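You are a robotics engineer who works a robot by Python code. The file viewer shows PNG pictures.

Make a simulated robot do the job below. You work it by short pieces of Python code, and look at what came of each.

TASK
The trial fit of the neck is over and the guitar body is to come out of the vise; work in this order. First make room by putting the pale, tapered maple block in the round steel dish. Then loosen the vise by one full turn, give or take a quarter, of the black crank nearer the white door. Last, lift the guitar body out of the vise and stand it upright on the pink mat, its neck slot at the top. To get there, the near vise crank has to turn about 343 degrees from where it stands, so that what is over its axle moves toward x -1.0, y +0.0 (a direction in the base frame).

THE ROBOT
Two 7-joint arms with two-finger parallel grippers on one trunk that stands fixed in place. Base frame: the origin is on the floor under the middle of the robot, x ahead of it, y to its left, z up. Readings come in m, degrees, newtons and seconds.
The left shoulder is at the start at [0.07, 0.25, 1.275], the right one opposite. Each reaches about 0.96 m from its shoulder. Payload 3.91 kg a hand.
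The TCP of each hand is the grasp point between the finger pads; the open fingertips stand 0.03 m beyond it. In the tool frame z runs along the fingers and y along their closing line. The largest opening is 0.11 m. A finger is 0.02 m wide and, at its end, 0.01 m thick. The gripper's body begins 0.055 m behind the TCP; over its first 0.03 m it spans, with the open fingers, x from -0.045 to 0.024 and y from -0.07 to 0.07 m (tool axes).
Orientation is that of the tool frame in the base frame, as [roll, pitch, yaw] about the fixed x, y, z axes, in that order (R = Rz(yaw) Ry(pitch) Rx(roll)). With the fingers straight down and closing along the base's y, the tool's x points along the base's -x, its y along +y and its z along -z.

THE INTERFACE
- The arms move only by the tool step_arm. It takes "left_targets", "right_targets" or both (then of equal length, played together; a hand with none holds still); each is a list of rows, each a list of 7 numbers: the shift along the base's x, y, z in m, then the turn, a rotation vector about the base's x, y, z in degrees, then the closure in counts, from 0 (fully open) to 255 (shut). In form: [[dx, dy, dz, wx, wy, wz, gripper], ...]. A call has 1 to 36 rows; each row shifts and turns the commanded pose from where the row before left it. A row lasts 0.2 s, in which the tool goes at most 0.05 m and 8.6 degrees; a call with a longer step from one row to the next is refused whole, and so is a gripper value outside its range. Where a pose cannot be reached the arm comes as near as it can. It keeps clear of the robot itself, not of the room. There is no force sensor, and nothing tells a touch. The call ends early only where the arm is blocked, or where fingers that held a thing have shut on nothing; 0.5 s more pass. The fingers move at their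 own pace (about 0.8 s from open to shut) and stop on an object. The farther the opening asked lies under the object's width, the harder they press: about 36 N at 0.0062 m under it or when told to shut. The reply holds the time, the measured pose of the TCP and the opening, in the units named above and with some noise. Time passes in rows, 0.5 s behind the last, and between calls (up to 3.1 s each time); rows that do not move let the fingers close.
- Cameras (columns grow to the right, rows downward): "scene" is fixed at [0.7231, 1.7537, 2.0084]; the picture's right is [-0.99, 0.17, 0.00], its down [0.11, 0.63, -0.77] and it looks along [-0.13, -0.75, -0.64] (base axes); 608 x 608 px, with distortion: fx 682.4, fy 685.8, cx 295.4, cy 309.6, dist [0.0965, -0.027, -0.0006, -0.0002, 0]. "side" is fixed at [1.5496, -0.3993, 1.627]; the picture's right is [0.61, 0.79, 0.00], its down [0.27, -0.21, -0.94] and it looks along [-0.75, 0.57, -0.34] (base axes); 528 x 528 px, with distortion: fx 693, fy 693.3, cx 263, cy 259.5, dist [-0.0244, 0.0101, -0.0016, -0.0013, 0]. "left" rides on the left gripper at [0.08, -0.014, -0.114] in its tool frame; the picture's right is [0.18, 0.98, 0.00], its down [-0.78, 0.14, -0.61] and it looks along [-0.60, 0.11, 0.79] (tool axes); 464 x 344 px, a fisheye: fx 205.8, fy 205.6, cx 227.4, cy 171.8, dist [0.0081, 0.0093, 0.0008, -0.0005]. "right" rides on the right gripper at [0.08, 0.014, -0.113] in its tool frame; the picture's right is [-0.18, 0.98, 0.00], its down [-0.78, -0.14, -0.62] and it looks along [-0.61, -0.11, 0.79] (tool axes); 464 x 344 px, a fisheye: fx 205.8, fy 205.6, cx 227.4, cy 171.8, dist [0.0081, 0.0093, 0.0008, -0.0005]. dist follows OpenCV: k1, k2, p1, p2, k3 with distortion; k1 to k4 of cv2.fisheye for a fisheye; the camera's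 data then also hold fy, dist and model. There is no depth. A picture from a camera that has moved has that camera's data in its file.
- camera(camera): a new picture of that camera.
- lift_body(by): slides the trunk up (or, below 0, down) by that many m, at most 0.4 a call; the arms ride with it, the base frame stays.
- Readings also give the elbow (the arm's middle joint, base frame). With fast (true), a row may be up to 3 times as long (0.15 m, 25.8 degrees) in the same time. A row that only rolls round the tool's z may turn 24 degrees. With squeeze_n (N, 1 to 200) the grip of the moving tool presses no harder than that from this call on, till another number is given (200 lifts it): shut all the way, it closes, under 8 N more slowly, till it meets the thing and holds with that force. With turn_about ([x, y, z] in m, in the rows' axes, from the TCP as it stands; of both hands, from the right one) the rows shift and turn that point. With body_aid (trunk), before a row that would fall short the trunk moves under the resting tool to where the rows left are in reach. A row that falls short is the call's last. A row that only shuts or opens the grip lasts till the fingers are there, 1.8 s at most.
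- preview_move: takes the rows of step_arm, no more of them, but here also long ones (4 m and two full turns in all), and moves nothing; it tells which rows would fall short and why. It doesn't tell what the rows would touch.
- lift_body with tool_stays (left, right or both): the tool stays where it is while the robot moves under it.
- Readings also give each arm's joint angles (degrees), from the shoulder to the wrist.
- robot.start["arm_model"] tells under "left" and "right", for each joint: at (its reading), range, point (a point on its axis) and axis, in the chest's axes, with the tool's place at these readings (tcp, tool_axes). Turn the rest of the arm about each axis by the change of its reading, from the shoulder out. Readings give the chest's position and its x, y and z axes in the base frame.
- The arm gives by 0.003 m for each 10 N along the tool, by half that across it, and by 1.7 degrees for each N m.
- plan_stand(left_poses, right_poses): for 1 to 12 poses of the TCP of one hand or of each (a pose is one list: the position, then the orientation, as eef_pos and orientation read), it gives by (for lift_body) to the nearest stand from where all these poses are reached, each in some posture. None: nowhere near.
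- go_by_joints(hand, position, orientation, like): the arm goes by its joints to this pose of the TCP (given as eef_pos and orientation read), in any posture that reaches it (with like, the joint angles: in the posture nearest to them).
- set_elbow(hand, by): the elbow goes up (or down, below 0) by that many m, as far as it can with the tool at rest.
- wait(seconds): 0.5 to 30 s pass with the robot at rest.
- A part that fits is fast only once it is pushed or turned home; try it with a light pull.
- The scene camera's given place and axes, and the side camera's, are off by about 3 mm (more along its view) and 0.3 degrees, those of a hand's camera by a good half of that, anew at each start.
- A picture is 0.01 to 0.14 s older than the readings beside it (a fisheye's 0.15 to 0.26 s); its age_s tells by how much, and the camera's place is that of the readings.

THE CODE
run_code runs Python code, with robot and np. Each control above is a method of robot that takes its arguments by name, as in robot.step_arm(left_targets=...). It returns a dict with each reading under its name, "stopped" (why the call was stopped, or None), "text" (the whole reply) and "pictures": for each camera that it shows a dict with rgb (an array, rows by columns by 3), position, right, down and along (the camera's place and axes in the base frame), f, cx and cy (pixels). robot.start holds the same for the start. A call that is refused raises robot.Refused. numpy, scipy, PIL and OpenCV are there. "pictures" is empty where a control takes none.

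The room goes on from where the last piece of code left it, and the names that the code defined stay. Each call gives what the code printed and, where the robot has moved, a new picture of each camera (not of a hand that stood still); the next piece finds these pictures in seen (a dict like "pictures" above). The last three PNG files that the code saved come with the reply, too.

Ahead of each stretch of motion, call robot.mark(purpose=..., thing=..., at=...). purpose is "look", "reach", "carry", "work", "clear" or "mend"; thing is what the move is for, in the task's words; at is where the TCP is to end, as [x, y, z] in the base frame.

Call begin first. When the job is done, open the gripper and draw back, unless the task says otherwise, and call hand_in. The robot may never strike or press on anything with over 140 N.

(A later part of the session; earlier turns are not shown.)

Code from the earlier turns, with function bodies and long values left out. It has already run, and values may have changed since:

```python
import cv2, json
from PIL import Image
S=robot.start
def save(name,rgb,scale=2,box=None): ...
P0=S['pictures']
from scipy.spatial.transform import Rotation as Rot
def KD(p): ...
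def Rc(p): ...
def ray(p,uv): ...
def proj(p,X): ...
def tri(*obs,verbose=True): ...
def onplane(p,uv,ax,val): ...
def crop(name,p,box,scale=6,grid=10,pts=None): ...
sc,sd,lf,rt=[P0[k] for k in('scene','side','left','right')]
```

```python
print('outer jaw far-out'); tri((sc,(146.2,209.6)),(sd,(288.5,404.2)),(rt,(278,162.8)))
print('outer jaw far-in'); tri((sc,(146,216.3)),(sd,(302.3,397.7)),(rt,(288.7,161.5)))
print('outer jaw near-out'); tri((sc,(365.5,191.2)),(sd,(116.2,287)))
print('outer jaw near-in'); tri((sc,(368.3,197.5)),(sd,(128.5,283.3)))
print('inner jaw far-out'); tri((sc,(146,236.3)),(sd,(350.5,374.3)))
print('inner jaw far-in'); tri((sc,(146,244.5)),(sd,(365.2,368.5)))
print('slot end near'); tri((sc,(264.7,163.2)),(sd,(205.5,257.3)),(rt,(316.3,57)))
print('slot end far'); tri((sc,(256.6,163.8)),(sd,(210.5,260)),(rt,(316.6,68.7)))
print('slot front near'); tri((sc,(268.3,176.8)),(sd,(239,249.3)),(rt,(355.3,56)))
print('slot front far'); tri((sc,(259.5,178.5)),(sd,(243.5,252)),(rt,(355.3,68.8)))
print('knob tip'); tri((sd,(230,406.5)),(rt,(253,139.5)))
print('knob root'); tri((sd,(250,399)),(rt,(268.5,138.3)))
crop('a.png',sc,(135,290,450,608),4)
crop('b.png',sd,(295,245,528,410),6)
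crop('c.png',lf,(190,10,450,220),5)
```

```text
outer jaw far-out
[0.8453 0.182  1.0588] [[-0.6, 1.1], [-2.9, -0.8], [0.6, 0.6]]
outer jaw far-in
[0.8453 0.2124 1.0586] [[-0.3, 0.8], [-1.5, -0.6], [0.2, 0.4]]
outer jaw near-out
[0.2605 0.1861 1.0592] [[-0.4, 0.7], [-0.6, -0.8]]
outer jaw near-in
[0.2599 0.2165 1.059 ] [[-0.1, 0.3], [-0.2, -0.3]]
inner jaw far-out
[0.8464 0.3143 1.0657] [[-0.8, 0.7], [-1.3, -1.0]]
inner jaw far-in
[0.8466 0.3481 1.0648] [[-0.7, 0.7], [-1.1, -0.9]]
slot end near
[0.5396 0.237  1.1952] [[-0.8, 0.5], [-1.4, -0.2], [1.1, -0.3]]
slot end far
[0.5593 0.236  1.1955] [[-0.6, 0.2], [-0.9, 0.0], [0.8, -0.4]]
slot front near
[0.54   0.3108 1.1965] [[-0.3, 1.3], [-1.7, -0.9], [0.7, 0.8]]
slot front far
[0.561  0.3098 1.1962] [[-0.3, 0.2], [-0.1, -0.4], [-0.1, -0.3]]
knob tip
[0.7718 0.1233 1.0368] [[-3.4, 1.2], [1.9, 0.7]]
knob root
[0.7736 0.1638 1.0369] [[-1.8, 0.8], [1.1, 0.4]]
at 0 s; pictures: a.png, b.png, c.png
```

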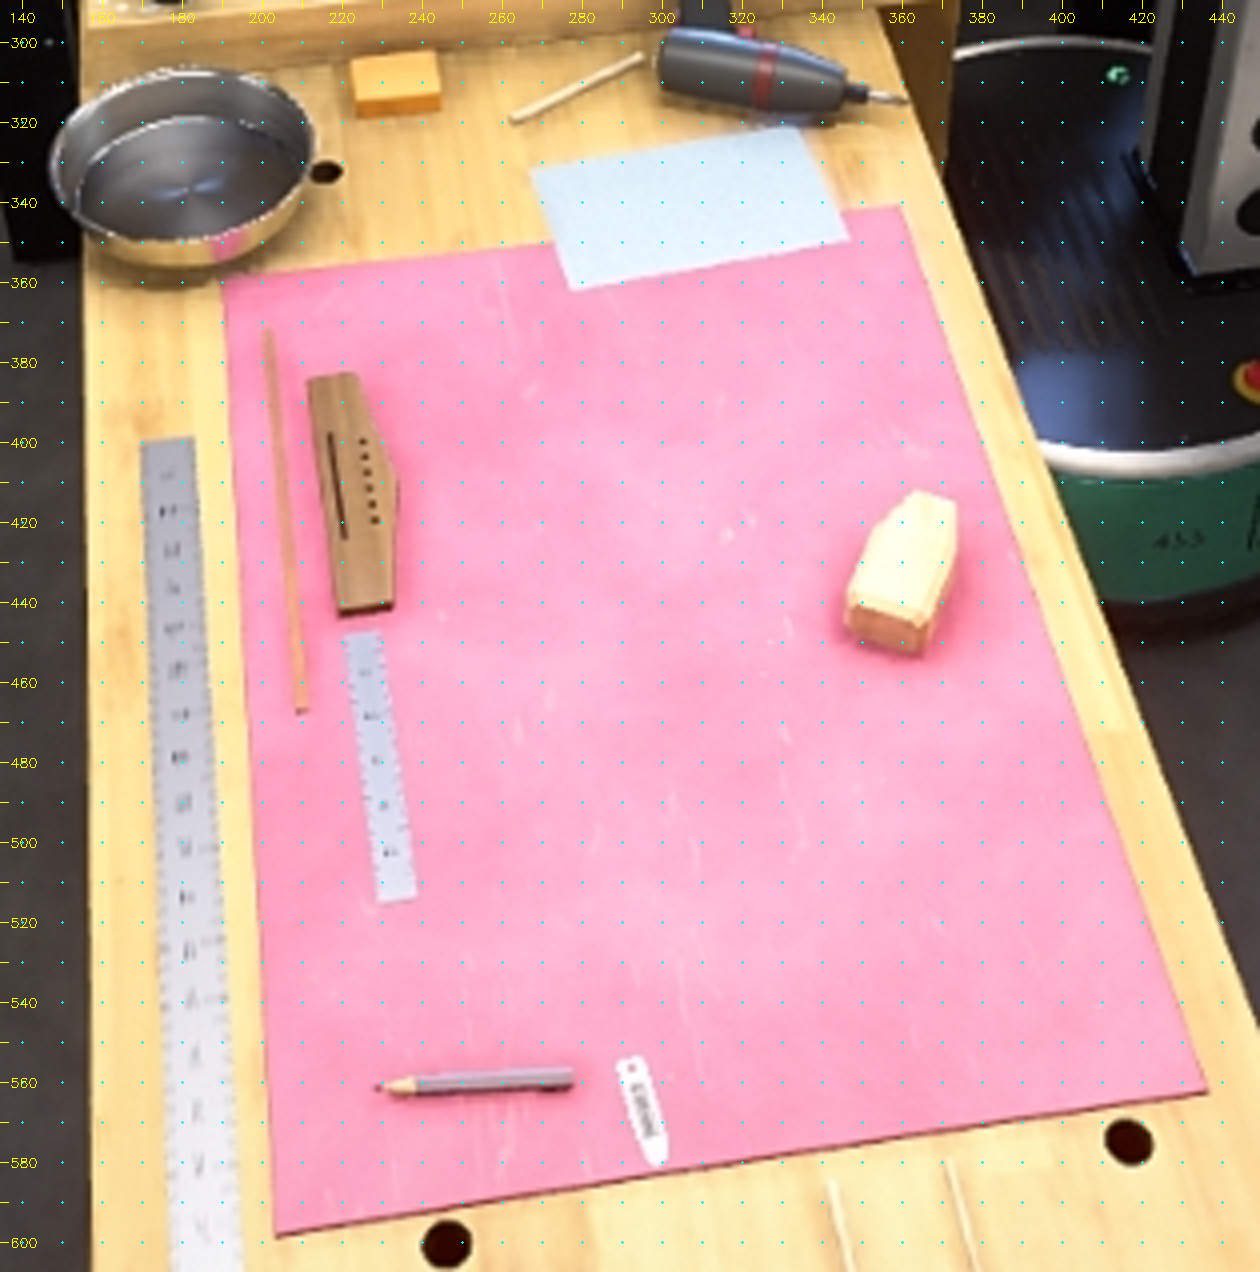

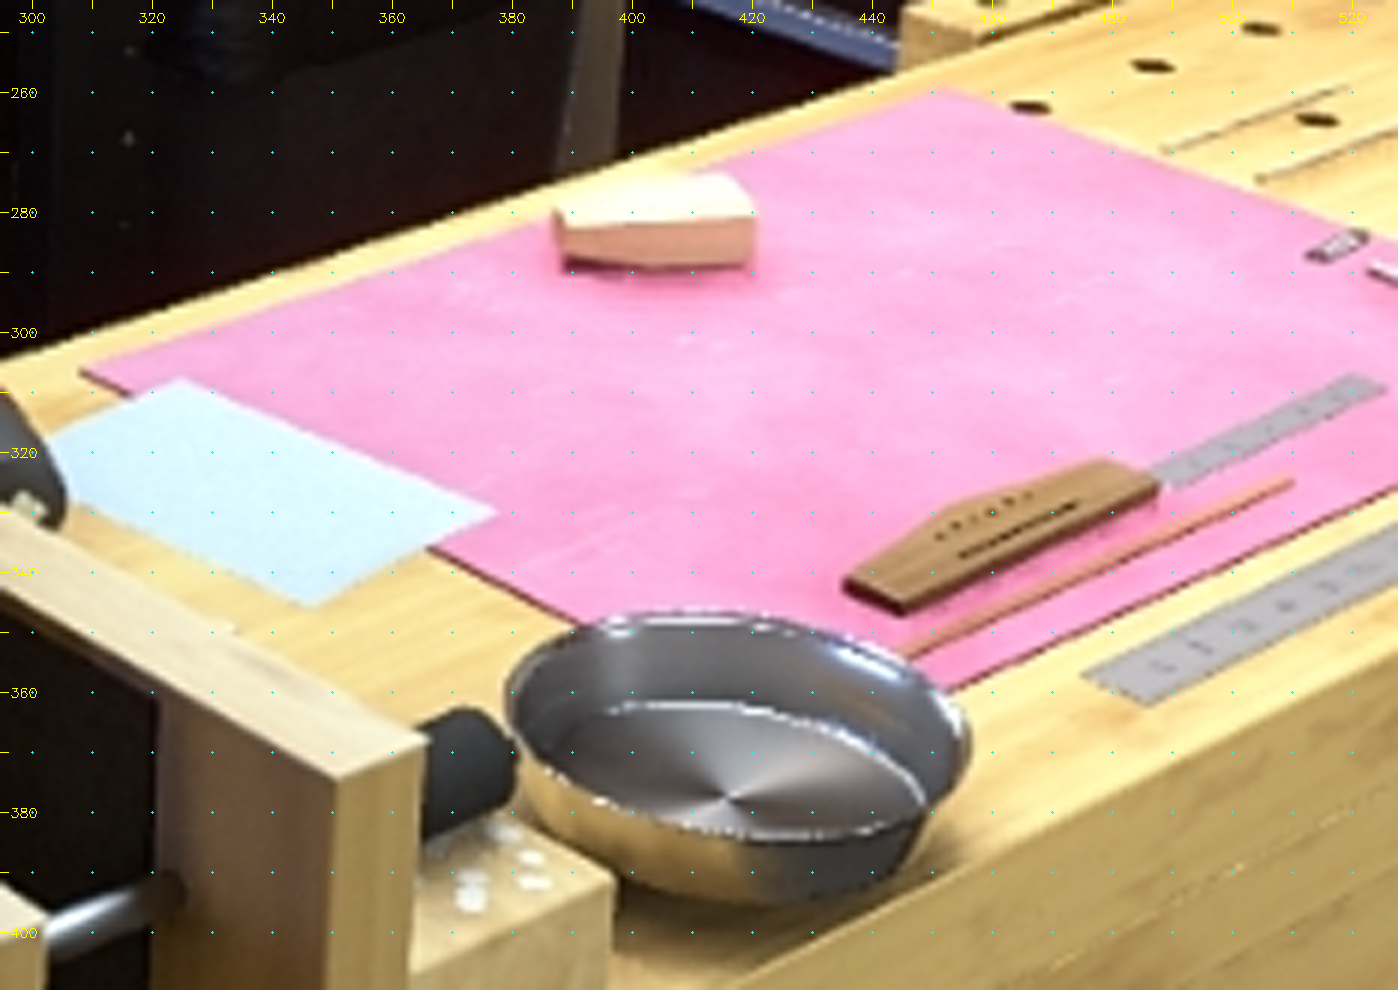

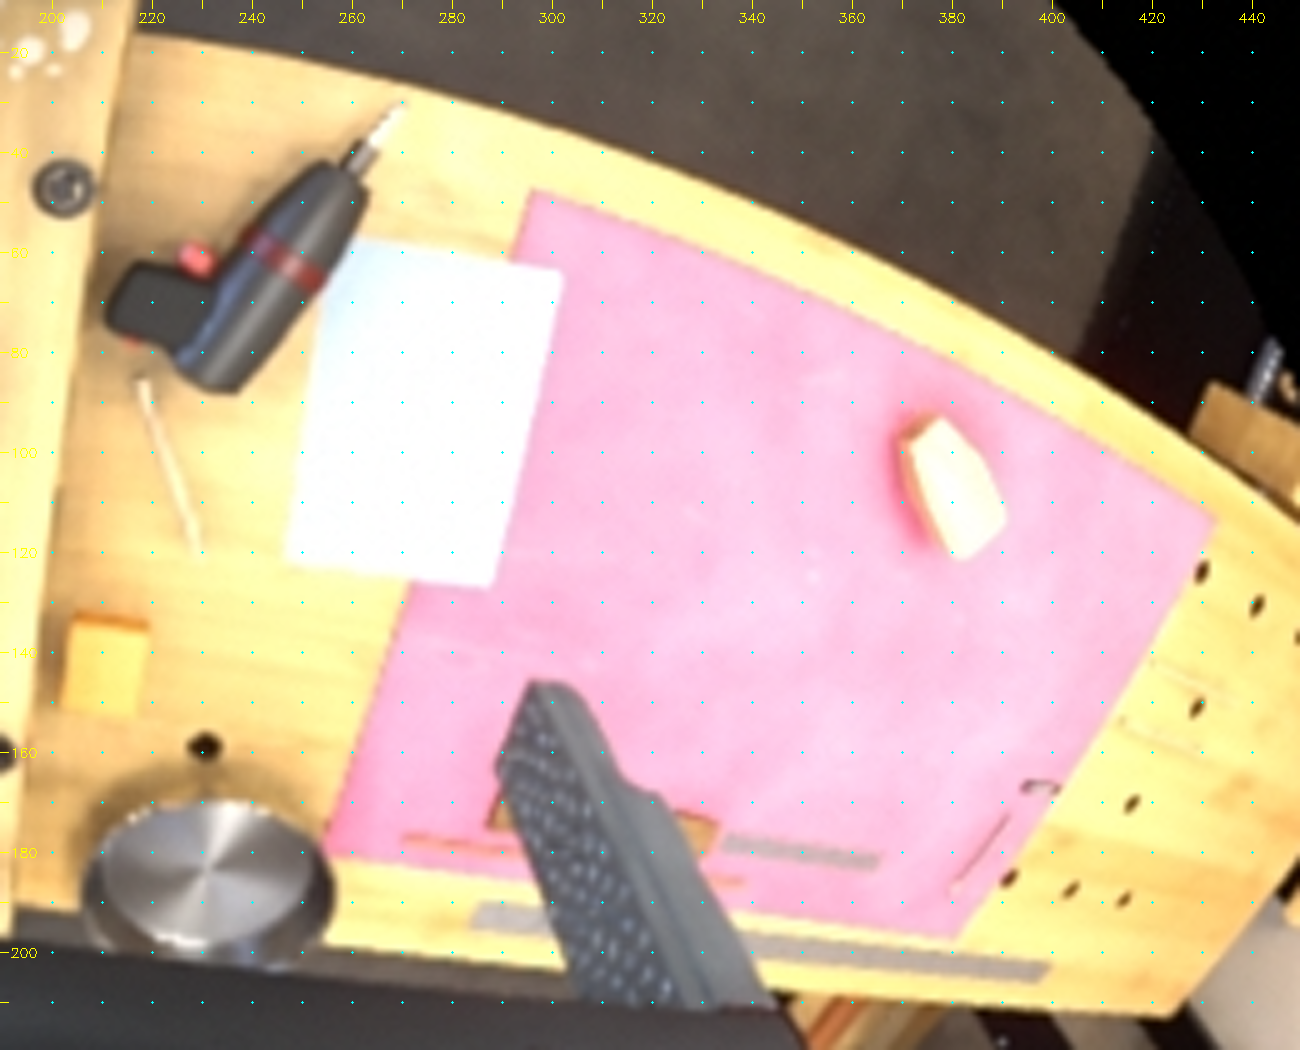

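```python
from scipy.optimize import least_squares
OBS={
'oj_fo':dict(sc=(146.2,209.6),sd=(288.5,404.2),rt=(278,162.8)),
'oj_fi':dict(sc=(146,216.3),sd=(302.3,397.7),rt=(288.7,161.5)),
'oj_no':dict(sc=(365.5,191.2),sd=(116.2,287)),
'oj_ni':dict(sc=(368.3,197.5),sd=(128.5,283.3)),
'ij_fo':dict(sc=(146,236.3),sd=(350.7,374.3)),
'ij_fi':dict(sc=(146,244.5),sd=(365.6,368.0)),
'sl_en':dict(sc=(264.7,163.2),sd=(205.5,257.3),rt=(316.3,57)),
'sl_ef':dict(sc=(256.6,163.8),sd=(210.5,260),rt=(316.6,68.7)),
'mat_nn':dict(sc=(359.5,340.6),sd=(307.7,306.3),lf=(296,47.2)),
'mat_nf':dict(sc=(436.3,562),sd=(451.5,258.8),lf=(433,113)),
'mat_fn':dict(sc=(190,358.7),lf=(254.6,180.5)),
'mat_ff':dict(sc=(203.3,598),lf=(381,197.2)),
'pap1':dict(sc=(347,349),sd=(324.8,307.3),lf=(302.4,63.6),rt=(399.3,9.5)),
'pap2':dict(sc=(277,362.3),sd=(377.6,329.8),lf=(287.8,127),rt=(400.6,58.2)),
'pap3':dict(sc=(266.6,331.8),sd=(346.3,345.9),lf=(246.5,122.2),rt=(376,59)),
'hole1':dict(sc=(216,332.3),lf=(230.5,158.8),rt=(369,93)),
'hole2':dict(sc=(416.7,574.8),sd=(466.2,262.4),lf=(430,123.8)),
'hole3':dict(sc=(246.2,600.5),lf=(391.3,185.2)),
'dishc':dict(sc=(181.5,337.8),sd=(416,377.9),lf=(231.2,183.8),rt=(371.5,116.5)),
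'rul1':dict(sc=(183,398.5),sd=(474.5,356.8),lf=(285,189.8),rt=(404.5,113.3)),
'rul2':dict(sc=(169.3,399.7),sd=(485.6,362.4),lf=(283.3,195.2),rt=(403.5,119.4)),
'srul1':dict(sc=(238.6,513.6),sd=(520.5,306.7),lf=(366,180.6)),
'srul2':dict(sc=(228.8,515),sd=(525.8,309.5),lf=(364.3,183.6)),
}
CAMS=dict(sc=sc,sd=sd,lf=lf,rt=rt)
def corr(p,x):
    q=dict(p); R=Rc(p); 
    q['position']=np.array(p['position'])+R@x[:3]
    R2=R@Rot.from_rotvec(x[3:6]).as_matrix()
    q['right'],q['down'],q['along']=R2.T
    return q
names=list(OBS)
X0=np.array([tri(*[(CAMS[c],uv) for c,uv in OBS[n].items()],verbose=False) for n in names])
sig=dict(sc=[.002,.002,.004]+[np.radians(.2)]*3,sd=[.002,.002,.004]+[np.radians(.2)]*3,lf=[.0012]*3+[np.radians(.14)]*3,rt=[.0012]*3+[np.radians(.14)]*3)
def res(v):
    C={c:corr(CAMS[c],v[6*i:6*i+6]) for i,c in enumerate(CAMS)}
    X=v[24:].reshape(-1,3); r=[]
    for i,c in enumerate(CAMS): r+=list(v[6*i:6*i+6]/sig[c])
    for n,x in zip(names,X):
        for c,uv in OBS[n].items(): r+=list((proj(C[c],x)[0]-uv)/0.4)
    return np.array(r)
sol=least_squares(res,np.r_[np.zeros(24),X0.ravel()],x_scale=0.001)
CORR={c:sol.x[6*i:6*i+6] for i,c in enumerate(CAMS)}
for c in CORR: print(c,np.round(CORR[c][:3]*1000,1),np.round(np.degrees(CORR[c][3:]),2))
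C={c:corr(CAMS[c],CORR[c]) for c in CAMS}
for n in names: print(n,end=' '); tri(*[(C[c],uv) for c,uv in OBS[n].items()])
a=crop(None,sc,(335,400,385,460),12,grid=5);b=crop(None,sd,(380,255,430,315),12,grid=5);c=crop(None,lf,(355,80,405,140),12,grid=5)
Image.fromarray(np.hstack([a,b,c])).save('a.png')
```

```text
sc [ 0.5  0.5 -0.7] [-0.05 -0.11 -0.26]
sd [-0.3  1.3 -0.1] [-0.04 -0.06  0.11]
lf [-0.7 -0.1 -1.4] [-0.04 -0.03  0.17]
rt [1.  0.2 0.9] [-0.22 -0.13  0.02]
oj_fo [0.8486 0.1808 1.0567] [[-0.1, 0.2], [-0.9, 0.1], [0.3, 0.3]]
oj_fi [0.8485 0.2112 1.0565] [[0.3, -0.1], [0.5, 0.2], [-0.1, 0.0]]
oj_no [0.2636 0.1831 1.0577] [[-0.1, 0.2], [-0.2, -0.3]]
oj_ni [0.2628 0.2135 1.0574] [[0.1, -0.2], [0.1, 0.2]]
ij_fo [0.8488 0.3129 1.0627] [[-0.0, 0.0], [-0.0, -0.0]]
ij_fi [0.8488 0.3473 1.0623] [[0.1, -0.1], [0.1, 0.1]]
sl_en [0.5423 0.2357 1.1936] [[-0.1, -0.0], [-0.2, 0.1], [0.2, -0.1]]
sl_ef [0.562  0.2348 1.1939] [[0.0, -0.3], [0.3, 0.3], [-0.1, -0.2]]
mat_nn [0.3807 0.6282 0.9325] [[-0.4, 0.2], [-0.1, -0.2], [0.0, -0.3]]
mat_nf [0.382  1.1803 0.9314] [[0.1, -0.4], [0.2, 0.2], [0.1, -0.1]]
mat_fn [0.7692 0.6263 0.9343] [[0.5, 0.3], [-0.2, 0.4]]
mat_ff [0.773  1.1791 0.9313] [[0.8, 0.2], [-0.2, 0.3]]
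pap1 [0.4143 0.6533 0.9348] [[0.4, 0.1], [-0.3, -0.2], [0.2, 0.2], [-0.2, 0.3]]
pap2 [0.5787 0.6677 0.9334] [[0.2, -0.1], [0.2, -0.3], [0.1, -0.2], [-0.3, 0.2]]
pap3 [0.5884 0.5599 0.9303] [[-0.1, 0.1], [0.0, -0.2], [-0.1, -0.4], [0.1, 0.3]]
hole1 [0.7059 0.5413 0.9298] [[0.0, 0.0], [-0.0, -0.1], [0.0, 0.1]]
hole2 [0.4215 1.1965 0.9294] [[-0.0, 0.1], [0.1, -0.2], [-0.1, -0.1]]
hole3 [0.7065 1.1928 0.9284] [[-0.1, -0.0], [0.0, -0.0]]
dishc [0.7872 0.5581 0.941 ] [[-0.6, -0.4], [0.5, 0.2], [-0.2, 0.1], [0.2, -0.7]]
rul1 [0.7913 0.7375 0.9301] [[-0.3, -0.4], [-0.1, 0.2], [0.4, -0.3], [-0.1, 0.1]]
rul2 [0.8181 0.7392 0.9297] [[0.6, 0.7], [0.0, -0.6], [-0.3, 0.2], [-0.2, 0.1]]
srul1 [0.7041 1.0351 0.932 ] [[-0.7, -0.2], [-0.4, 0.5], [0.5, 0.1]]
srul2 [0.7198 1.0353 0.9312] [[0.4, 0.1], [-0.1, 0.1], [-0.1, 0.2]]
at 0 s; pictures: a.png
```

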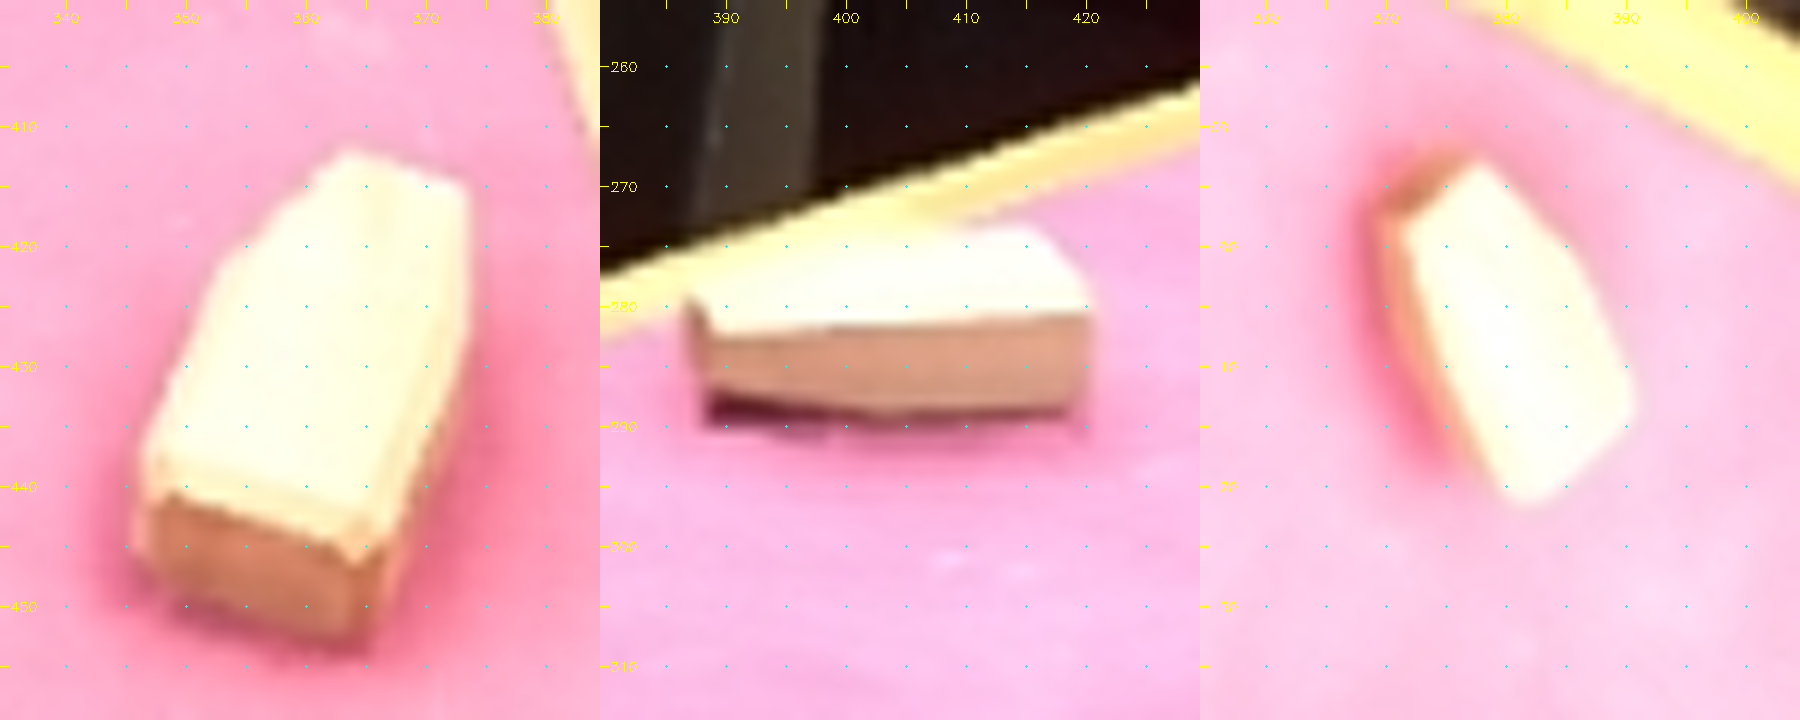

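```python
csc,csd,clf,crt=C['sc'],C['sd'],C['lf'],C['rt']
print('block narrow top corners')
tri((csc,(373.2,415)),(csd,(387,279)),(clf,(377.7,92.7)))
tri((csc,(363,411.8)),(csd,(389,282.5)),(clf,(371.3,99)))
print('wide top')
tri((csc,(366.5,444)),(csd,(415.5,273.3)),(clf,(391,114)))
tri((csc,(346.5,438)),(csd,(420.7,280.3)),(clf,(381.5,121.7)))
print('bottom wide',onplane(csc,(365,454),2,.9325),onplane(csc,(346.5,448.5),2,.9325),onplane(csd,(419,289.5),2,.9325),onplane(csd,(403,290),2,.9325))
# dish rim
rim={'sc':[(147,332),(213.5,326),(181,306.3),(175,350.5),(160,313),(203,343)],'sd':[(378.7,362),(456.5,368),(413,346.3),(428,384.2),(394.5,378),(445,355)],'lf':[(206,187),(257,189),(234,169.3)],'rt':[(392.3,112),(380,98.5),(372,137.5),(359.3,122)]}
def r2(v):
    r=[]
    for c in rim:
        for uv in rim[c]:
            X=onplane(C[c],uv,2,v[2]); r.append(np.hypot(X[0]-v[0],X[1]-v[1])-v[3])
    return r
s=least_squares(r2,[.78,.56,.97,.07]);print('dish',s.x,np.round(s.fun,4))
print('knob');tri((csd,(230,406.5)),(crt,(253,139.5)));tri((csd,(250,399)),(crt,(268.5,138.3)))
for y in(.155,.16,.165,.17,.18): print(y,'hub',onplane(csd,(253,422.5),1,y),'lever end',onplane(csd,(263,462),1,y))
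print('washer',onplane(csd,(262.5,419),1,.181))
print('screw at inner jaw',onplane(csd,(323.5,393),1,.313))
print('screw rt',onplane(crt,(293,132),1,.24),onplane(crt,(293,132),2,.998))
print('nut sc',onplane(csc,(175.5,265),1,.3473),onplane(csc,(358.5,247),1,.349))
# guitar outline on front face
for uv in [(206.5,208),(208,198),(212,192),(220,186),(230,182),(240,180.3),(255,178.8),(275,176.3),(290,176),(305,177.8),(313,181),(321,208),(317.5,220),(208,220),(213.5,229.5),(267,215),(267,209)]:
    print(uv,np.round(onplane(csc,uv,1,.3095),4))
for uv in [(201,261),(202.5,331),(163,272),(168,254),(176,250.5),(188,254),(220,270),(236,283),(246,302),(249.3,325),(247.5,343),(243.5,357),(167,305)]:
    print(uv,np.round(onplane(csd,uv,1,.221),4))
tri((csd,(201,262)),(crt,(307,63.3)))
```

```text
block narrow top corners
[0.4126 0.8719 0.9552] [[-0.2, 0.5], [-0.3, -0.3], [-0.1, 0.1]]
[0.4327 0.8595 0.9551] [[-1.2, 0.3], [0.1, -0.4], [0.2, -0.8]]
wide top
[0.4471 0.9451 0.9632] [[-1.0, -0.2], [0.3, 0.1], [0.4, -0.7]]
[0.4809 0.9246 0.9607] [[-0.6, 0.5], [-0.2, -0.5], [-0.1, -0.3]]
bottom wide [0.44624356 0.94540849 0.9325    ] [0.47888342 0.92664109 0.9325    ] [0.4779696  0.92540881 0.9325    ] [0.45475636 0.89006266 0.9325    ]
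dish [0.78503552 0.55851207 0.97064908 0.07458145] [ 0.0003  0.0002  0.0021  0.0004  0.0003  0.0014 -0.0009  0.0001  0.0011
  0.0012  0.0001 -0.0007 -0.0013 -0.001   0.0006 -0.0009 -0.0006 -0.0005
 -0.0017]
knob
[0.7738 0.1212 1.0368] [[-2.5, 0.9], [1.4, 0.5]]
[0.7756 0.1617 1.0369] [[-0.9, 0.4], [0.5, 0.2]]
0.155 hub [0.79468988 0.155      1.00656501] lever end [0.8205964  0.155      0.94683032]
0.16 hub [0.7878856  0.16       1.00098501] lever end [0.81402555 0.16       0.94071209]
0.165 hub [0.78108133 0.165      0.99540501] lever end [0.8074547  0.165      0.93459387]
0.17 hub [0.77427705 0.17       0.98982501] lever end [0.80088385 0.17       0.92847564]
0.18 hub [0.7606685  0.18       0.97866501] lever end [0.78774215 0.18       0.91623918]
washer [0.78531405 0.181      0.99779456]
screw at inner jaw [0.78567922 0.313      0.99759918]
screw rt [0.78647028 0.24       0.99871723] [0.78687077 0.2401897  0.998     ]
nut sc [0.78647383 0.3473     0.99401881] [0.31862782 0.349      0.99665013]
(206.5, 208) [0.6961 0.3095 1.1261]
(208, 198) [0.6902 0.3095 1.1532]
(212, 192) [0.6794 0.3095 1.1685]
(220, 186) [0.6593 0.3095 1.1828]
(230, 182) [0.635  0.3095 1.1913]
(240, 180.3) [0.6111 0.3095 1.1937]
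(255, 178.8) [0.5752 0.3095 1.1945]
(275, 176.3) [0.527  0.3095 1.1968]
(290, 176) [0.4907 0.3095 1.1944]
(305, 177.8) [0.454  0.3095 1.1863]
(313, 181) [0.4341 0.3095 1.1758]
(321, 208) [0.4122 0.3095 1.0981]
(317.5, 220) [0.4203 0.3095 1.0638]
(208, 220) [0.6952 0.3095 1.0921]
(213.5, 229.5) [0.684  0.3095 1.0633]
(267, 215) [0.549  0.3095 1.0918]
(267, 209) [0.5486 0.3095 1.1089]
(201, 261) [0.5507 0.221  1.1923]
(202.5, 331) [0.5472 0.221  1.0512]
(163, 272) [0.4066 0.221  1.1267]
(168, 254) [0.4308 0.221  1.1716]
(176, 250.5) [0.4625 0.221  1.1877]
(188, 254) [0.5063 0.221  1.1931]
(220, 270) [0.6119 0.221  1.1936]
(236, 283) [0.6597 0.221  1.1847]
(246, 302) [0.6879 0.221  1.1595]
(249.3, 325) [0.6966 0.221  1.1204]
(247.5, 343) [0.6909 0.221  1.0843]
(243.5, 357) [0.6786 0.221  1.0522]
(167, 305) [0.4156 0.221  1.0581]
[0.5529 0.2193 1.1913] [[-0.1, 0.1], [0.1, 0.1]]
at 0 s; pictures: none, as the robot has not moved
```

```python
AM=S['arm_model']
CH0=np.array(S['chest position']); CA=np.array(S['chest axes']).T
def fk(hand,q,dz=0.,full=False):
    m=AM[hand]; R=np.eye(3); t=np.zeros(3); pts=[]
    for i in range(7):
        p=np.array(m['point'][i]); a=np.array(m['axis'][i]); a=a/np.linalg.norm(a)
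        pts.append(R@p+t)
        Ri=Rot.from_rotvec(a*np.radians(q[i]-m['at'][i])).as_matrix()
        t=t+R@(p-Ri@p); R=R@Ri
    P=R@np.array(m['tcp'])+t; T=R@np.array(m['tool_axes']).T
    o=CH0+[0,0,dz]
    if full: return CA@P+o,CA@T,[CA@p+o for p in pts]
    return CA@P+o,CA@T
for h in('left','right'):
    P,T,pts=fk(h,S[h+'_joint angles'],full=True);print(P,np.round(T,3),pts[1],pts[3],pts[5])
for e in (2,10,20,30,40,50,60):
    q=list(S['right_joint angles']);q[3]=e;P,T,pts=fk('right',q,full=True);print(e,np.linalg.norm(pts[5]-pts[1]))
def ik(hand,P,T,q0,dz=0.,w=1e-4,elbow_z=None,lim=True):
    rg=np.array(AM[hand]['range'],float)
    if not lim: rg[6]=[-1000,1000]
    def f(q):
        p,t,pts=fk(hand,q,dz,True)
        r=list((p-P)*10)+list(Rot.from_matrix(t@T.T).as_rotvec()*2)+list((q-q0)*w)
        if elbow_z is not None: r.append((pts[3][2]-elbow_z)*0.5)
        return r
    q0=np.clip(np.array(q0,float),rg[:,0]+.01,rg[:,1]-.01)
    s=least_squares(f,q0,bounds=(rg[:,0],rg[:,1]))
    return s.x,np.linalg.norm(s.fun[:6])
def rpy(T): return Rot.from_matrix(T).as_euler('xyz',degrees=True)
def Tof(o): return Rot.from_euler('xyz',o,degrees=True).as_matrix()
def Rv(v): return Rot.from_rotvec(np.radians(v)).as_matrix()
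Tdown=np.diag([-1.,1,-1])
def Ttilt(yaw,tilt): return Rv([0,0,yaw])@Rv([0,-tilt,0])@Tdown
print(np.round(Ttilt(60,20),3))
for dz in(0,-.1,-.15,-.2,-.27):
    for nm,P,T in[('block',[.445,.905,.968],Ttilt(60,20)),('dish',[.785,.558,.975],Ttilt(23,20)),('guitar',[.552,.265,1.155],Tdown)]:
        q,e=ik('left',np.array(P),T,S['left_joint angles'],dz);print(dz,nm,np.round(q),round(e,4),np.round(fk('left',q,dz,True)[2][3],3))
```

```text
[0.46755693 0.48799858 1.29236687] [[-1.     0.     0.002]
 [ 0.     1.     0.001]
 [-0.002  0.001 -1.   ]] [0.07120377 0.24990231 1.27525742] [0.11687345 0.6054493  1.45377543] [0.46712104 0.48776424 1.48227248]
[0.56824485 0.08206471 1.41652074] [[-1.    -0.001  0.002]
 [-0.001  1.    -0.001]
 [-0.002 -0.001 -1.   ]] [ 0.07119997 -0.2501      1.27520742] [ 0.42447295 -0.2276608   1.46270052] [0.56791068 0.08222099 1.60652603]
2 0.7706393601801054
10 0.7706144494122881
20 0.7653135008962508
30 0.7541971139121887
40 0.7373502950936278
50 0.7149019299177298
60 0.6870238669194778
[[-0.47  -0.866  0.171]
 [-0.814  0.5    0.296]
 [-0.342  0.    -0.94 ]]
0 block [ 12.  77. -10.  55.  68. -67.  31.] 0.0001 [0.11  0.639 1.187]
0 dish [-66. 147.   8.  64. 144. -26.  21.] 0.4459 [0.387 0.465 1.394]
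0 guitar [-42. 143.  34. 108. 123. -62.  44.] 0.0 [0.3   0.482 1.508]
-0.1 block [ 13.  83.  -6.  59.  70. -76.  31.] 0.0001 [0.102 0.647 1.132]
-0.1 dish [-66. 147.  16.  51. 143. -45.  17.] 0.0129 [0.388 0.463 1.295]
-0.1 guitar [-33. 144.  36. 103. 131. -73.  39.] 0.0 [0.264 0.477 1.443]
-0.15 block [ 21.  84.  -7.  59.  67. -82.  29.] 0.0001 [0.107 0.647 1.089]
-0.15 dish [-65. 141.  33.  51. 125. -55.  22.] 0.0 [0.368 0.492 1.243]
-0.15 guitar [-30. 145.  37.  99. 134. -78.  37.] 0.0 [0.25  0.471 1.407]
-0.2 block [ 36.  82.  -9.  58.  60. -90.  26.] 0.0001 [0.123 0.645 1.037]
-0.2 dish [-62. 142.  33.  49. 125. -60.  21.] 0.0 [0.362 0.488 1.213]
-0.2 guitar [-27. 146.  38.  95. 138. -84.  34.] 0.0 [0.239 0.462 1.371]
-0.27 block [-11. 106.   5.  54.  98. -76.  28.] 0.0 [0.113 0.633 1.114]
-0.27 dish [-58. 144.  33.  45. 127. -67.  18.] 0.0001 [0.359 0.478 1.166]
-0.27 guitar [-26. 147.  44.  86. 139. -94.  33.] 0.0 [0.237 0.456 1.306]
at 0 s; pictures: none, as the robot has not moved
```

```python
AX=np.array([.786,0,.998]); RK=.041; TH0=17.
def crank_pose(th,lead,y=.123,beta=12.,back=0.,AX=AX,RK=RK):
    # th: crank angle from top toward -x; lead: roll of the hand about its own z
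    Rth=Rv([0,-th,0])
    T0=np.array([[0,0,1.],[1,0,0],[0,1,0]]).T   # x up, y along +x, z along +y
    T=Rth@Rv([beta,0,0])@T0@Rv([0,0,-lead])
    P=AX+Rth@np.array([0,y,RK-0.005*np.sin(np.radians(beta))])-back*T[:,2]
    return P,T
print(np.linalg.det(crank_pose(0,0)[1]),crank_pose(17,0))
rng=np.random.default_rng(0)
for dz in(-.15,-.2):
  for seed in([60,15,0,35,0,80,0],[60,15,0,35,0,-80,0],[80,0,-80,35,-70,80,0],[80,0,-80,35,90,-80,0]):
    q,e=ik('right',*crank_pose(190,90),seed,dz,lim=False)
    print(dz,seed,np.round(q),round(e,4),np.round(fk('right',q,dz,True)[2][3],3))
    q,e=ik('right',*crank_pose(190,-90),seed,dz,lim=False)
    print('    lead -90',np.round(q),round(e,4),np.round(fk('right',q,dz,True)[2][3],3))
print(onplane(csc,(80,158),2,.9),onplane(csc,(385,135),2,.9))
tri((csc,(80.5,157.5)),(crt,(152,196)))
def rows_from(poses,P,T,grip):
    rows=[]
    g=np.broadcast_to(grip,(len(poses),))
    for (p,t),gg in zip(poses,g):
        rows.append([*map(float,p-P),*map(float,np.degrees(Rot.from_matrix(t@T.T).as_rotvec())),float(gg)]);P,T=p,t
    return rows
def slerp(T0,T1,s): return Rot.from_rotvec(Rot.from_matrix(T1@T0.T).as_rotvec()*s).as_matrix()@T0
PL=np.array(S['left_eef_pos']);TL=Tof(S['left_orientation'])
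r=robot.preview_move(left_targets=rows_from([(np.array([.435,.888,1.04]),Ttilt(60,20)),(np.array([.445,.905,.968]),Ttilt(60,20)),(np.array([.46,.88,1.05]),Ttilt(60,20)),(np.array([.775,.558,1.05]),Ttilt(23,20)),(np.array([.785,.558,.975]),Ttilt(23,20))],PL,TL,0))
print(r)
```

```text
0.9999999999999998 (array([0.7743167 , 0.123     , 1.03621436]), array([[-0.28598268,  0.95630476, -0.0607875 ],
       [-0.20791169,  0.        ,  0.9781476 ],
       [ 0.9354072 ,  0.2923717 ,  0.19882694]]))
-0.15 [60, 15, 0, 35, 0, 80, 0] [ 71.  -2. -55.  33. -54.  61.  -2.] 0.0 [ 0.452 -0.222  1.003]
    lead -90 [ 77.   1. -79.  33. -26.  56. 171.] 0.0001 [ 0.462 -0.238  1.038]
-0.15 [60, 15, 0, 35, 0, -80, 0] [ 66. -23.  30.  33.  41. -84. 175.] 0.0001 [ 0.418 -0.103  0.988]
    lead -90 [ 65. -22.  28.  33.  43. -84.  -5.] 0.0 [ 0.418 -0.106  0.986]
-0.15 [80, 0, -80, 35, -70, 80, 0] [ 71.  -1. -57.  33. -52.  60.  -3.] 0.0 [ 0.453 -0.224  1.006]
    lead -90 [  69.   -3.  -45.   33.  -64.   63. -181.] 0.0001 [ 0.447 -0.212  0.992]
-0.15 [80, 0, -80, 35, 90, -80, 0] [  67.   -5.  -39.   33.  109.  -65. -180.] 0.0001 [ 0.444 -0.205  0.986]
    lead -90 [ 69.  -3. -48.  33. 118. -63.  -1.] 0.0 [ 0.448 -0.215  0.995]
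-0.2 [60, 15, 0, 35, 0, 80, 0] [ 73.  -0. -55.  37. -55.  60.   4.] 0.0 [ 0.458 -0.233  0.972]
    lead -90 [ 82.   3. -84.  37. -22.  54. 174.] 0.0001 [ 0.468 -0.251  1.021]
-0.2 [60, 15, 0, 35, 0, -80, 0] [ 67. -23.  25.  37.  45. -86. 181.] 0.0001 [ 0.421 -0.102  0.948]
    lead -90 [ 67. -23.  25.  37.  45. -86.   1.] 0.0 [ 0.421 -0.102  0.948]
-0.2 [80, 0, -80, 35, -70, 80, 0] [ 74.   0. -57.  37. -53.  60.   3.] 0.0 [ 0.459 -0.235  0.975]
    lead -90 [  71.   -2.  -45.   37.  -66.   63. -174.] 0.0001 [ 0.453 -0.221  0.958]
-0.2 [80, 0, -80, 35, 90, -80, 0] [  70.   -4.  -39.   37.  108.  -65. -174.] 0.0001 [ 0.45  -0.212  0.951]
    lead -90 [ 72.  -1. -48.  37. 117. -62.   5.] 0.0 [ 0.455 -0.225  0.962]
[ 1.08390938 -0.4379617   0.9       ] [ 0.02431797 -0.44525379  0.9       ]
[ 1.0551 -0.35    0.9266] [[5.3, 5.3], [-0.9, 4.9]]
{'stopped': None, 'text': 'every row is in reach', 'every row is in reach': '', 'pictures': {}}
at 0 s; pictures: scene, side
```

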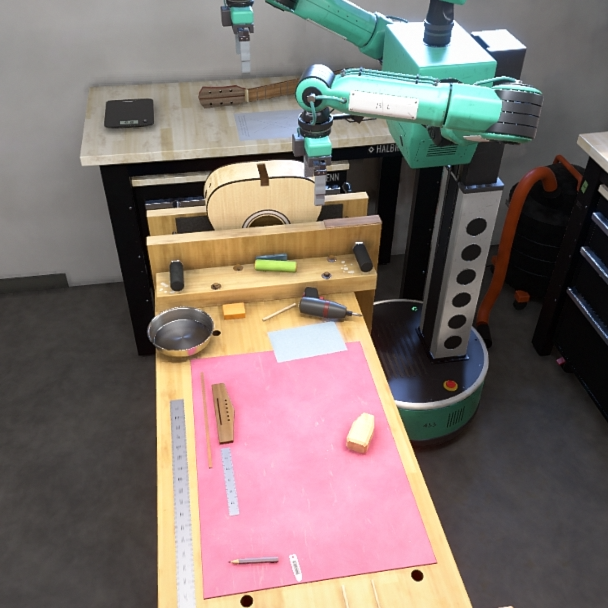

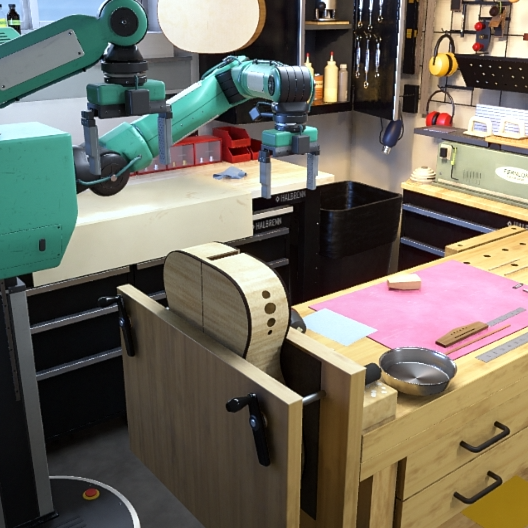

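```python
from math import comb
ST=dict(S)
def upd(r):
    global ST
    ST.update({k:v for k,v in r.items() if k!='pictures'}); print(r['text']); return r
def cur(h): return np.array(ST[h+'_eef_pos'],float),Tof(ST[h+'_orientation'])
def bez(pts,s):
    n=len(pts)-1; return sum(comb(n,i)*s**i*(1-s)**(n-i)*np.array(p,float) for i,p in enumerate(pts))
def ease(n,ramp=.25):
    t=(np.arange(n)+.5)/n; v=np.minimum(1,np.minimum(t,1-t)/ramp); v=np.sin(v*np.pi/2); return np.cumsum(v)/v.sum()
def path(P,T,ctrl,T1,n=None,vmax=.042,wmax=7.5,rs=(0,1)):
    pts=[P]+list(ctrl); u=np.linspace(0,1,400); B=np.array([bez(pts,s) for s in u])
    L=np.r_[0,np.cumsum(np.linalg.norm(np.diff(B,axis=0),axis=1))]+u*1e-9
    for m in ([n] if n else range(2,80)):
        e=ease(m)
        poses=[(bez(pts,np.interp(s*L[-1],L,u)),slerp(T,T1,np.clip((s-rs[0])/(rs[1]-rs[0]),0,1))) for s in e]
        R=np.array(rows_from(poses,P,T,0))
        if np.linalg.norm(R[:,:3],axis=1).max()<=vmax and np.linalg.norm(R[:,3:6],axis=1).max()<=wmax: break
    return poses
def cnt(w): return float(np.clip(255*(1-w/.11),0,255))
P,T=cur('left'); TB=Ttilt(60,20); PB=np.array([.443,.9005,.968]); pre=PB-.075*TB[:,2]
ps=path(P,T,[pre-.14*TB[:,2],pre],TB)
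rows=rows_from(ps,P,T,np.linspace(0,cnt(.075),len(ps)))
print(len(rows),robot.preview_move(left_targets=rows)['text'])
robot.mark(purpose='reach',thing='pale, tapered maple block',at=PB.tolist())
r=upd(robot.step_arm(left_targets=rows))
```

```text
14 every row is in reach
t: 4.0
left_eef_pos: [0.4297, 0.8761, 1.0414]
left_orientation: [-179.9, 19.9, -119.9]
left_grip_width: 0.0747
left_joint angles: [25.6, 95.4, -41.8, 69.7, 87.2, -60.7, 40.5]
left_elbow: [0.0724, 0.6462, 1.3027]
right_eef_pos: [0.572, 0.0847, 1.4145]
right_orientation: [-180.0, -0.1, 180.0]
right_grip_width: 0.1102
right_joint angles: [117.4, -0.3, -78.7, 61.2, -69.9, 111.8, -111.8]
right_elbow: [0.4248, -0.2265, 1.4621]
left joints allow a turn about the tool's z of: [210.0, -130.0]
trunk travel left (down, up): [-0.71, 0.23]
chest position: [0.0038, 0.0036, 1.275]
chest axes: [[1.0, 0.0, -0.0031], [0.0, 1.0, -0.0027], [0.0031, 0.0027, 1.0]]
at 4 s; pictures: scene, left, side
```

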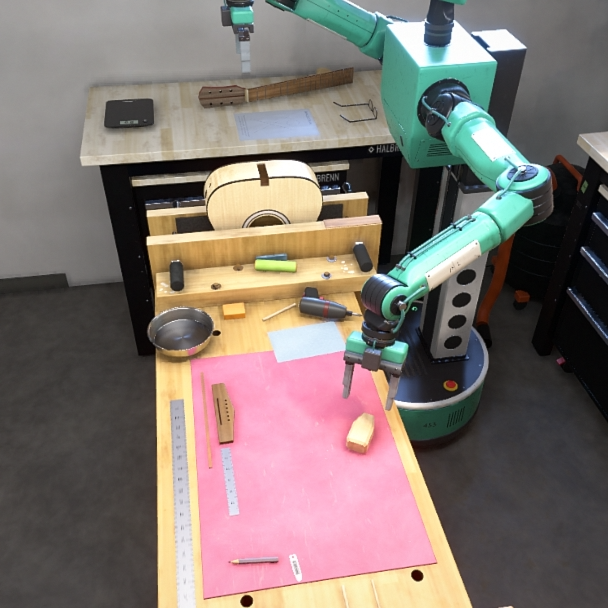

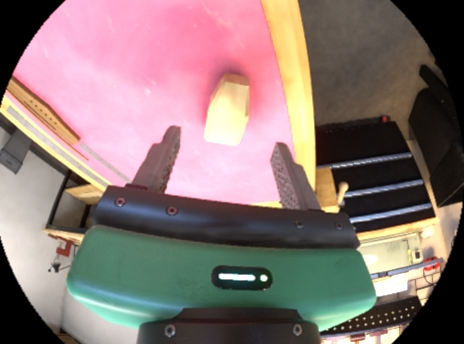

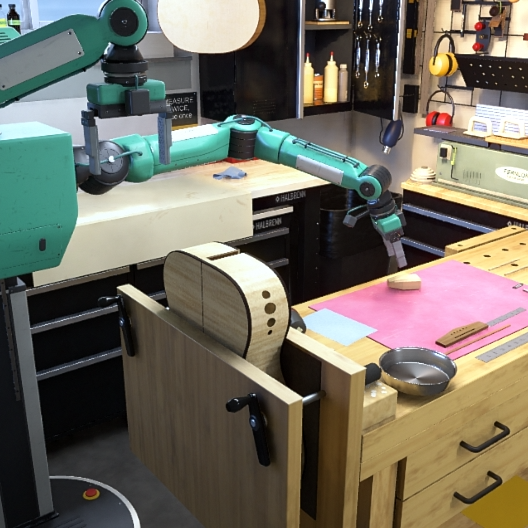

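```python
L1=corr(seen['left'],CORR['lf']); print(pre, L1['position'])
crop('a.png',L1,(180,55,280,160),9,pts=proj(L1,[[0.4126,0.8719,0.9552],[0.4327,0.8595,0.9551],[0.4471,0.9451,0.9632],[0.4809,0.9246,0.9607]]))
for uv,z in[((224,82),.955),((248,86),.955),((204,138),.961),((240,144),.961),((210,104),.961),((249,112),.961)]: print(uv,onplane(L1,uv,2,z))
P,T=cur('left');w=ST['left_grip_width']
tips=[P+T@[a,b,.03] for a in(-.01,.01) for b in(-w/2,w/2,-w/2-.01,w/2+.01)]
s1=corr(seen['scene'],CORR['sc']);s2=corr(seen['side'],CORR['sd'])
crop('b.png',s1,(325,350,425,460),9,pts=proj(s1,tips))
crop('c.png',s2,(360,215,440,300),11,pts=proj(s2,tips))
```

```text
[0.43017424 0.87828514 1.03847695] [0.38543641 0.76871134 1.11963776]
(224, 82) [0.43475254 0.8636589  0.955     ]
(248, 86) [0.41497033 0.874604   0.955     ]
(204, 138) [0.48294254 0.92452009 0.961     ]
(240, 144) [0.44591982 0.94689461 0.961     ]
(210, 104) [0.45531238 0.87996502 0.961     ]
(249, 112) [0.42187997 0.90139376 0.961     ]
at 4 s; pictures: a.png, b.png, c.png
```

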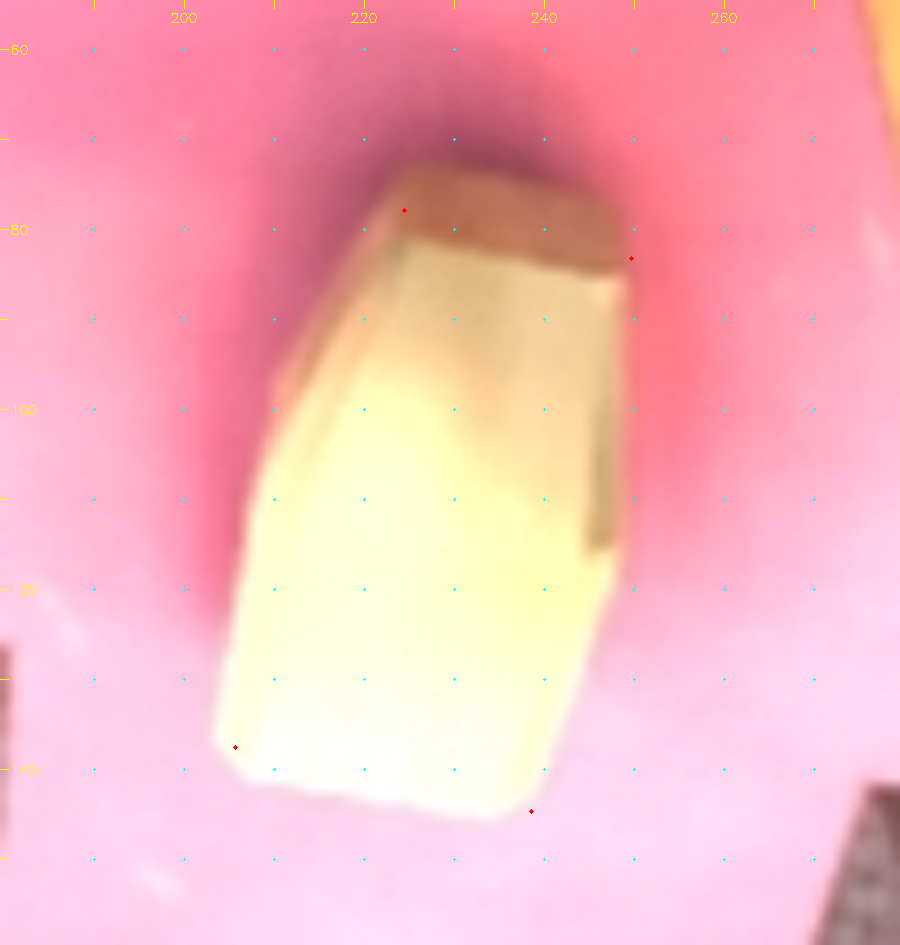

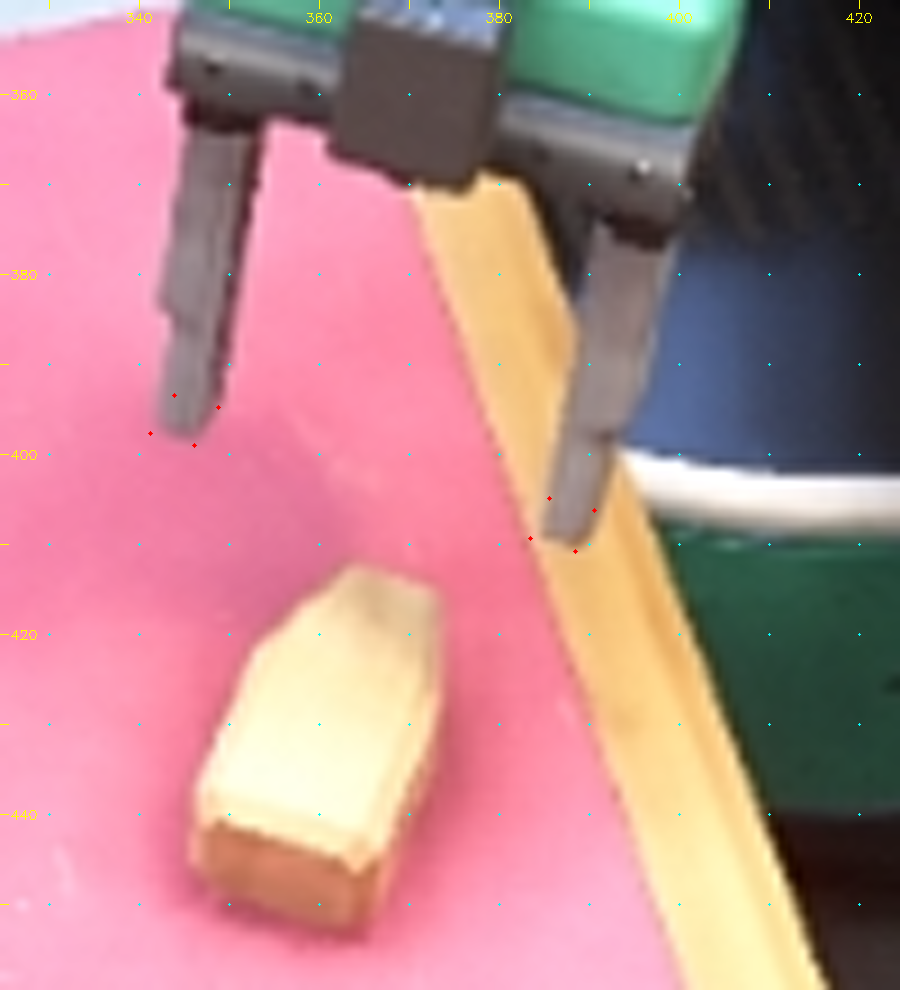

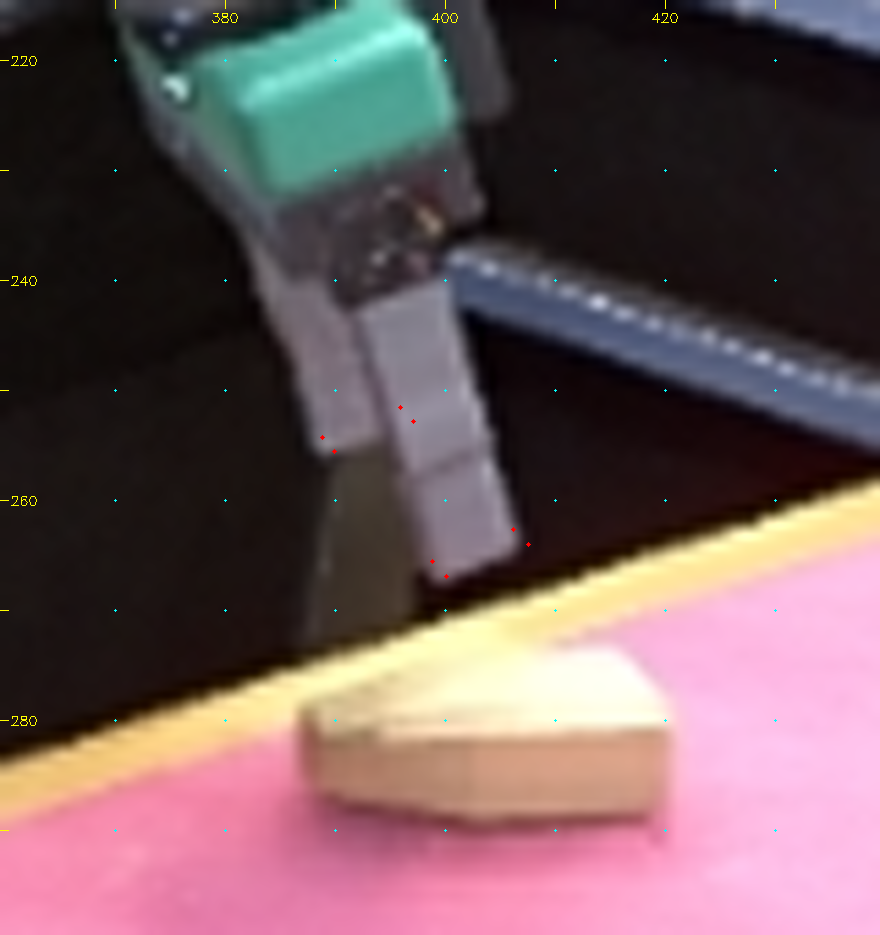

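```python
CMD={'left':(pre.copy(),TB.copy()),'right':cur('right')}
PB=np.array([.447,.906,.969])
P,T=CMD['left']
ps=path(P,T,[PB],TB,n=4)
rows=rows_from(ps,P,T,cnt(.075))+[[0,0,0,0,0,0,255]]
robot.mark(purpose='reach',thing='pale, tapered maple block',at=PB.tolist())
r=upd(robot.step_arm(left_targets=rows)); CMD['left']=ps[-1]
```

```text
t: 6.1
left_eef_pos: [0.4464, 0.9049, 0.9703]
left_orientation: [-180.0, 19.8, -119.9]
left_grip_width: 0.0411
left_joint angles: [27.3, 83.9, -39.1, 56.6, 80.6, -60.2, 33.9]
left_elbow: [0.1097, 0.6445, 1.2343]
right_eef_pos: [0.5721, 0.085, 1.4144]
right_orientation: [-180.0, -0.1, 180.0]
right_grip_width: 0.1102
right_joint angles: [117.4, -0.3, -78.7, 61.2, -69.9, 111.8, -111.8]
right_elbow: [0.4248, -0.2265, 1.4621]
left joints allow a turn about the tool's z of: [200.0, -140.0]
trunk travel left (down, up): [-0.71, 0.23]
chest position: [0.004, 0.0038, 1.275]
chest axes: [[1.0, 0.0, -0.0032], [0.0, 1.0, -0.0028], [0.0032, 0.0028, 1.0]]
at 6 s; pictures: scene, left, side
```

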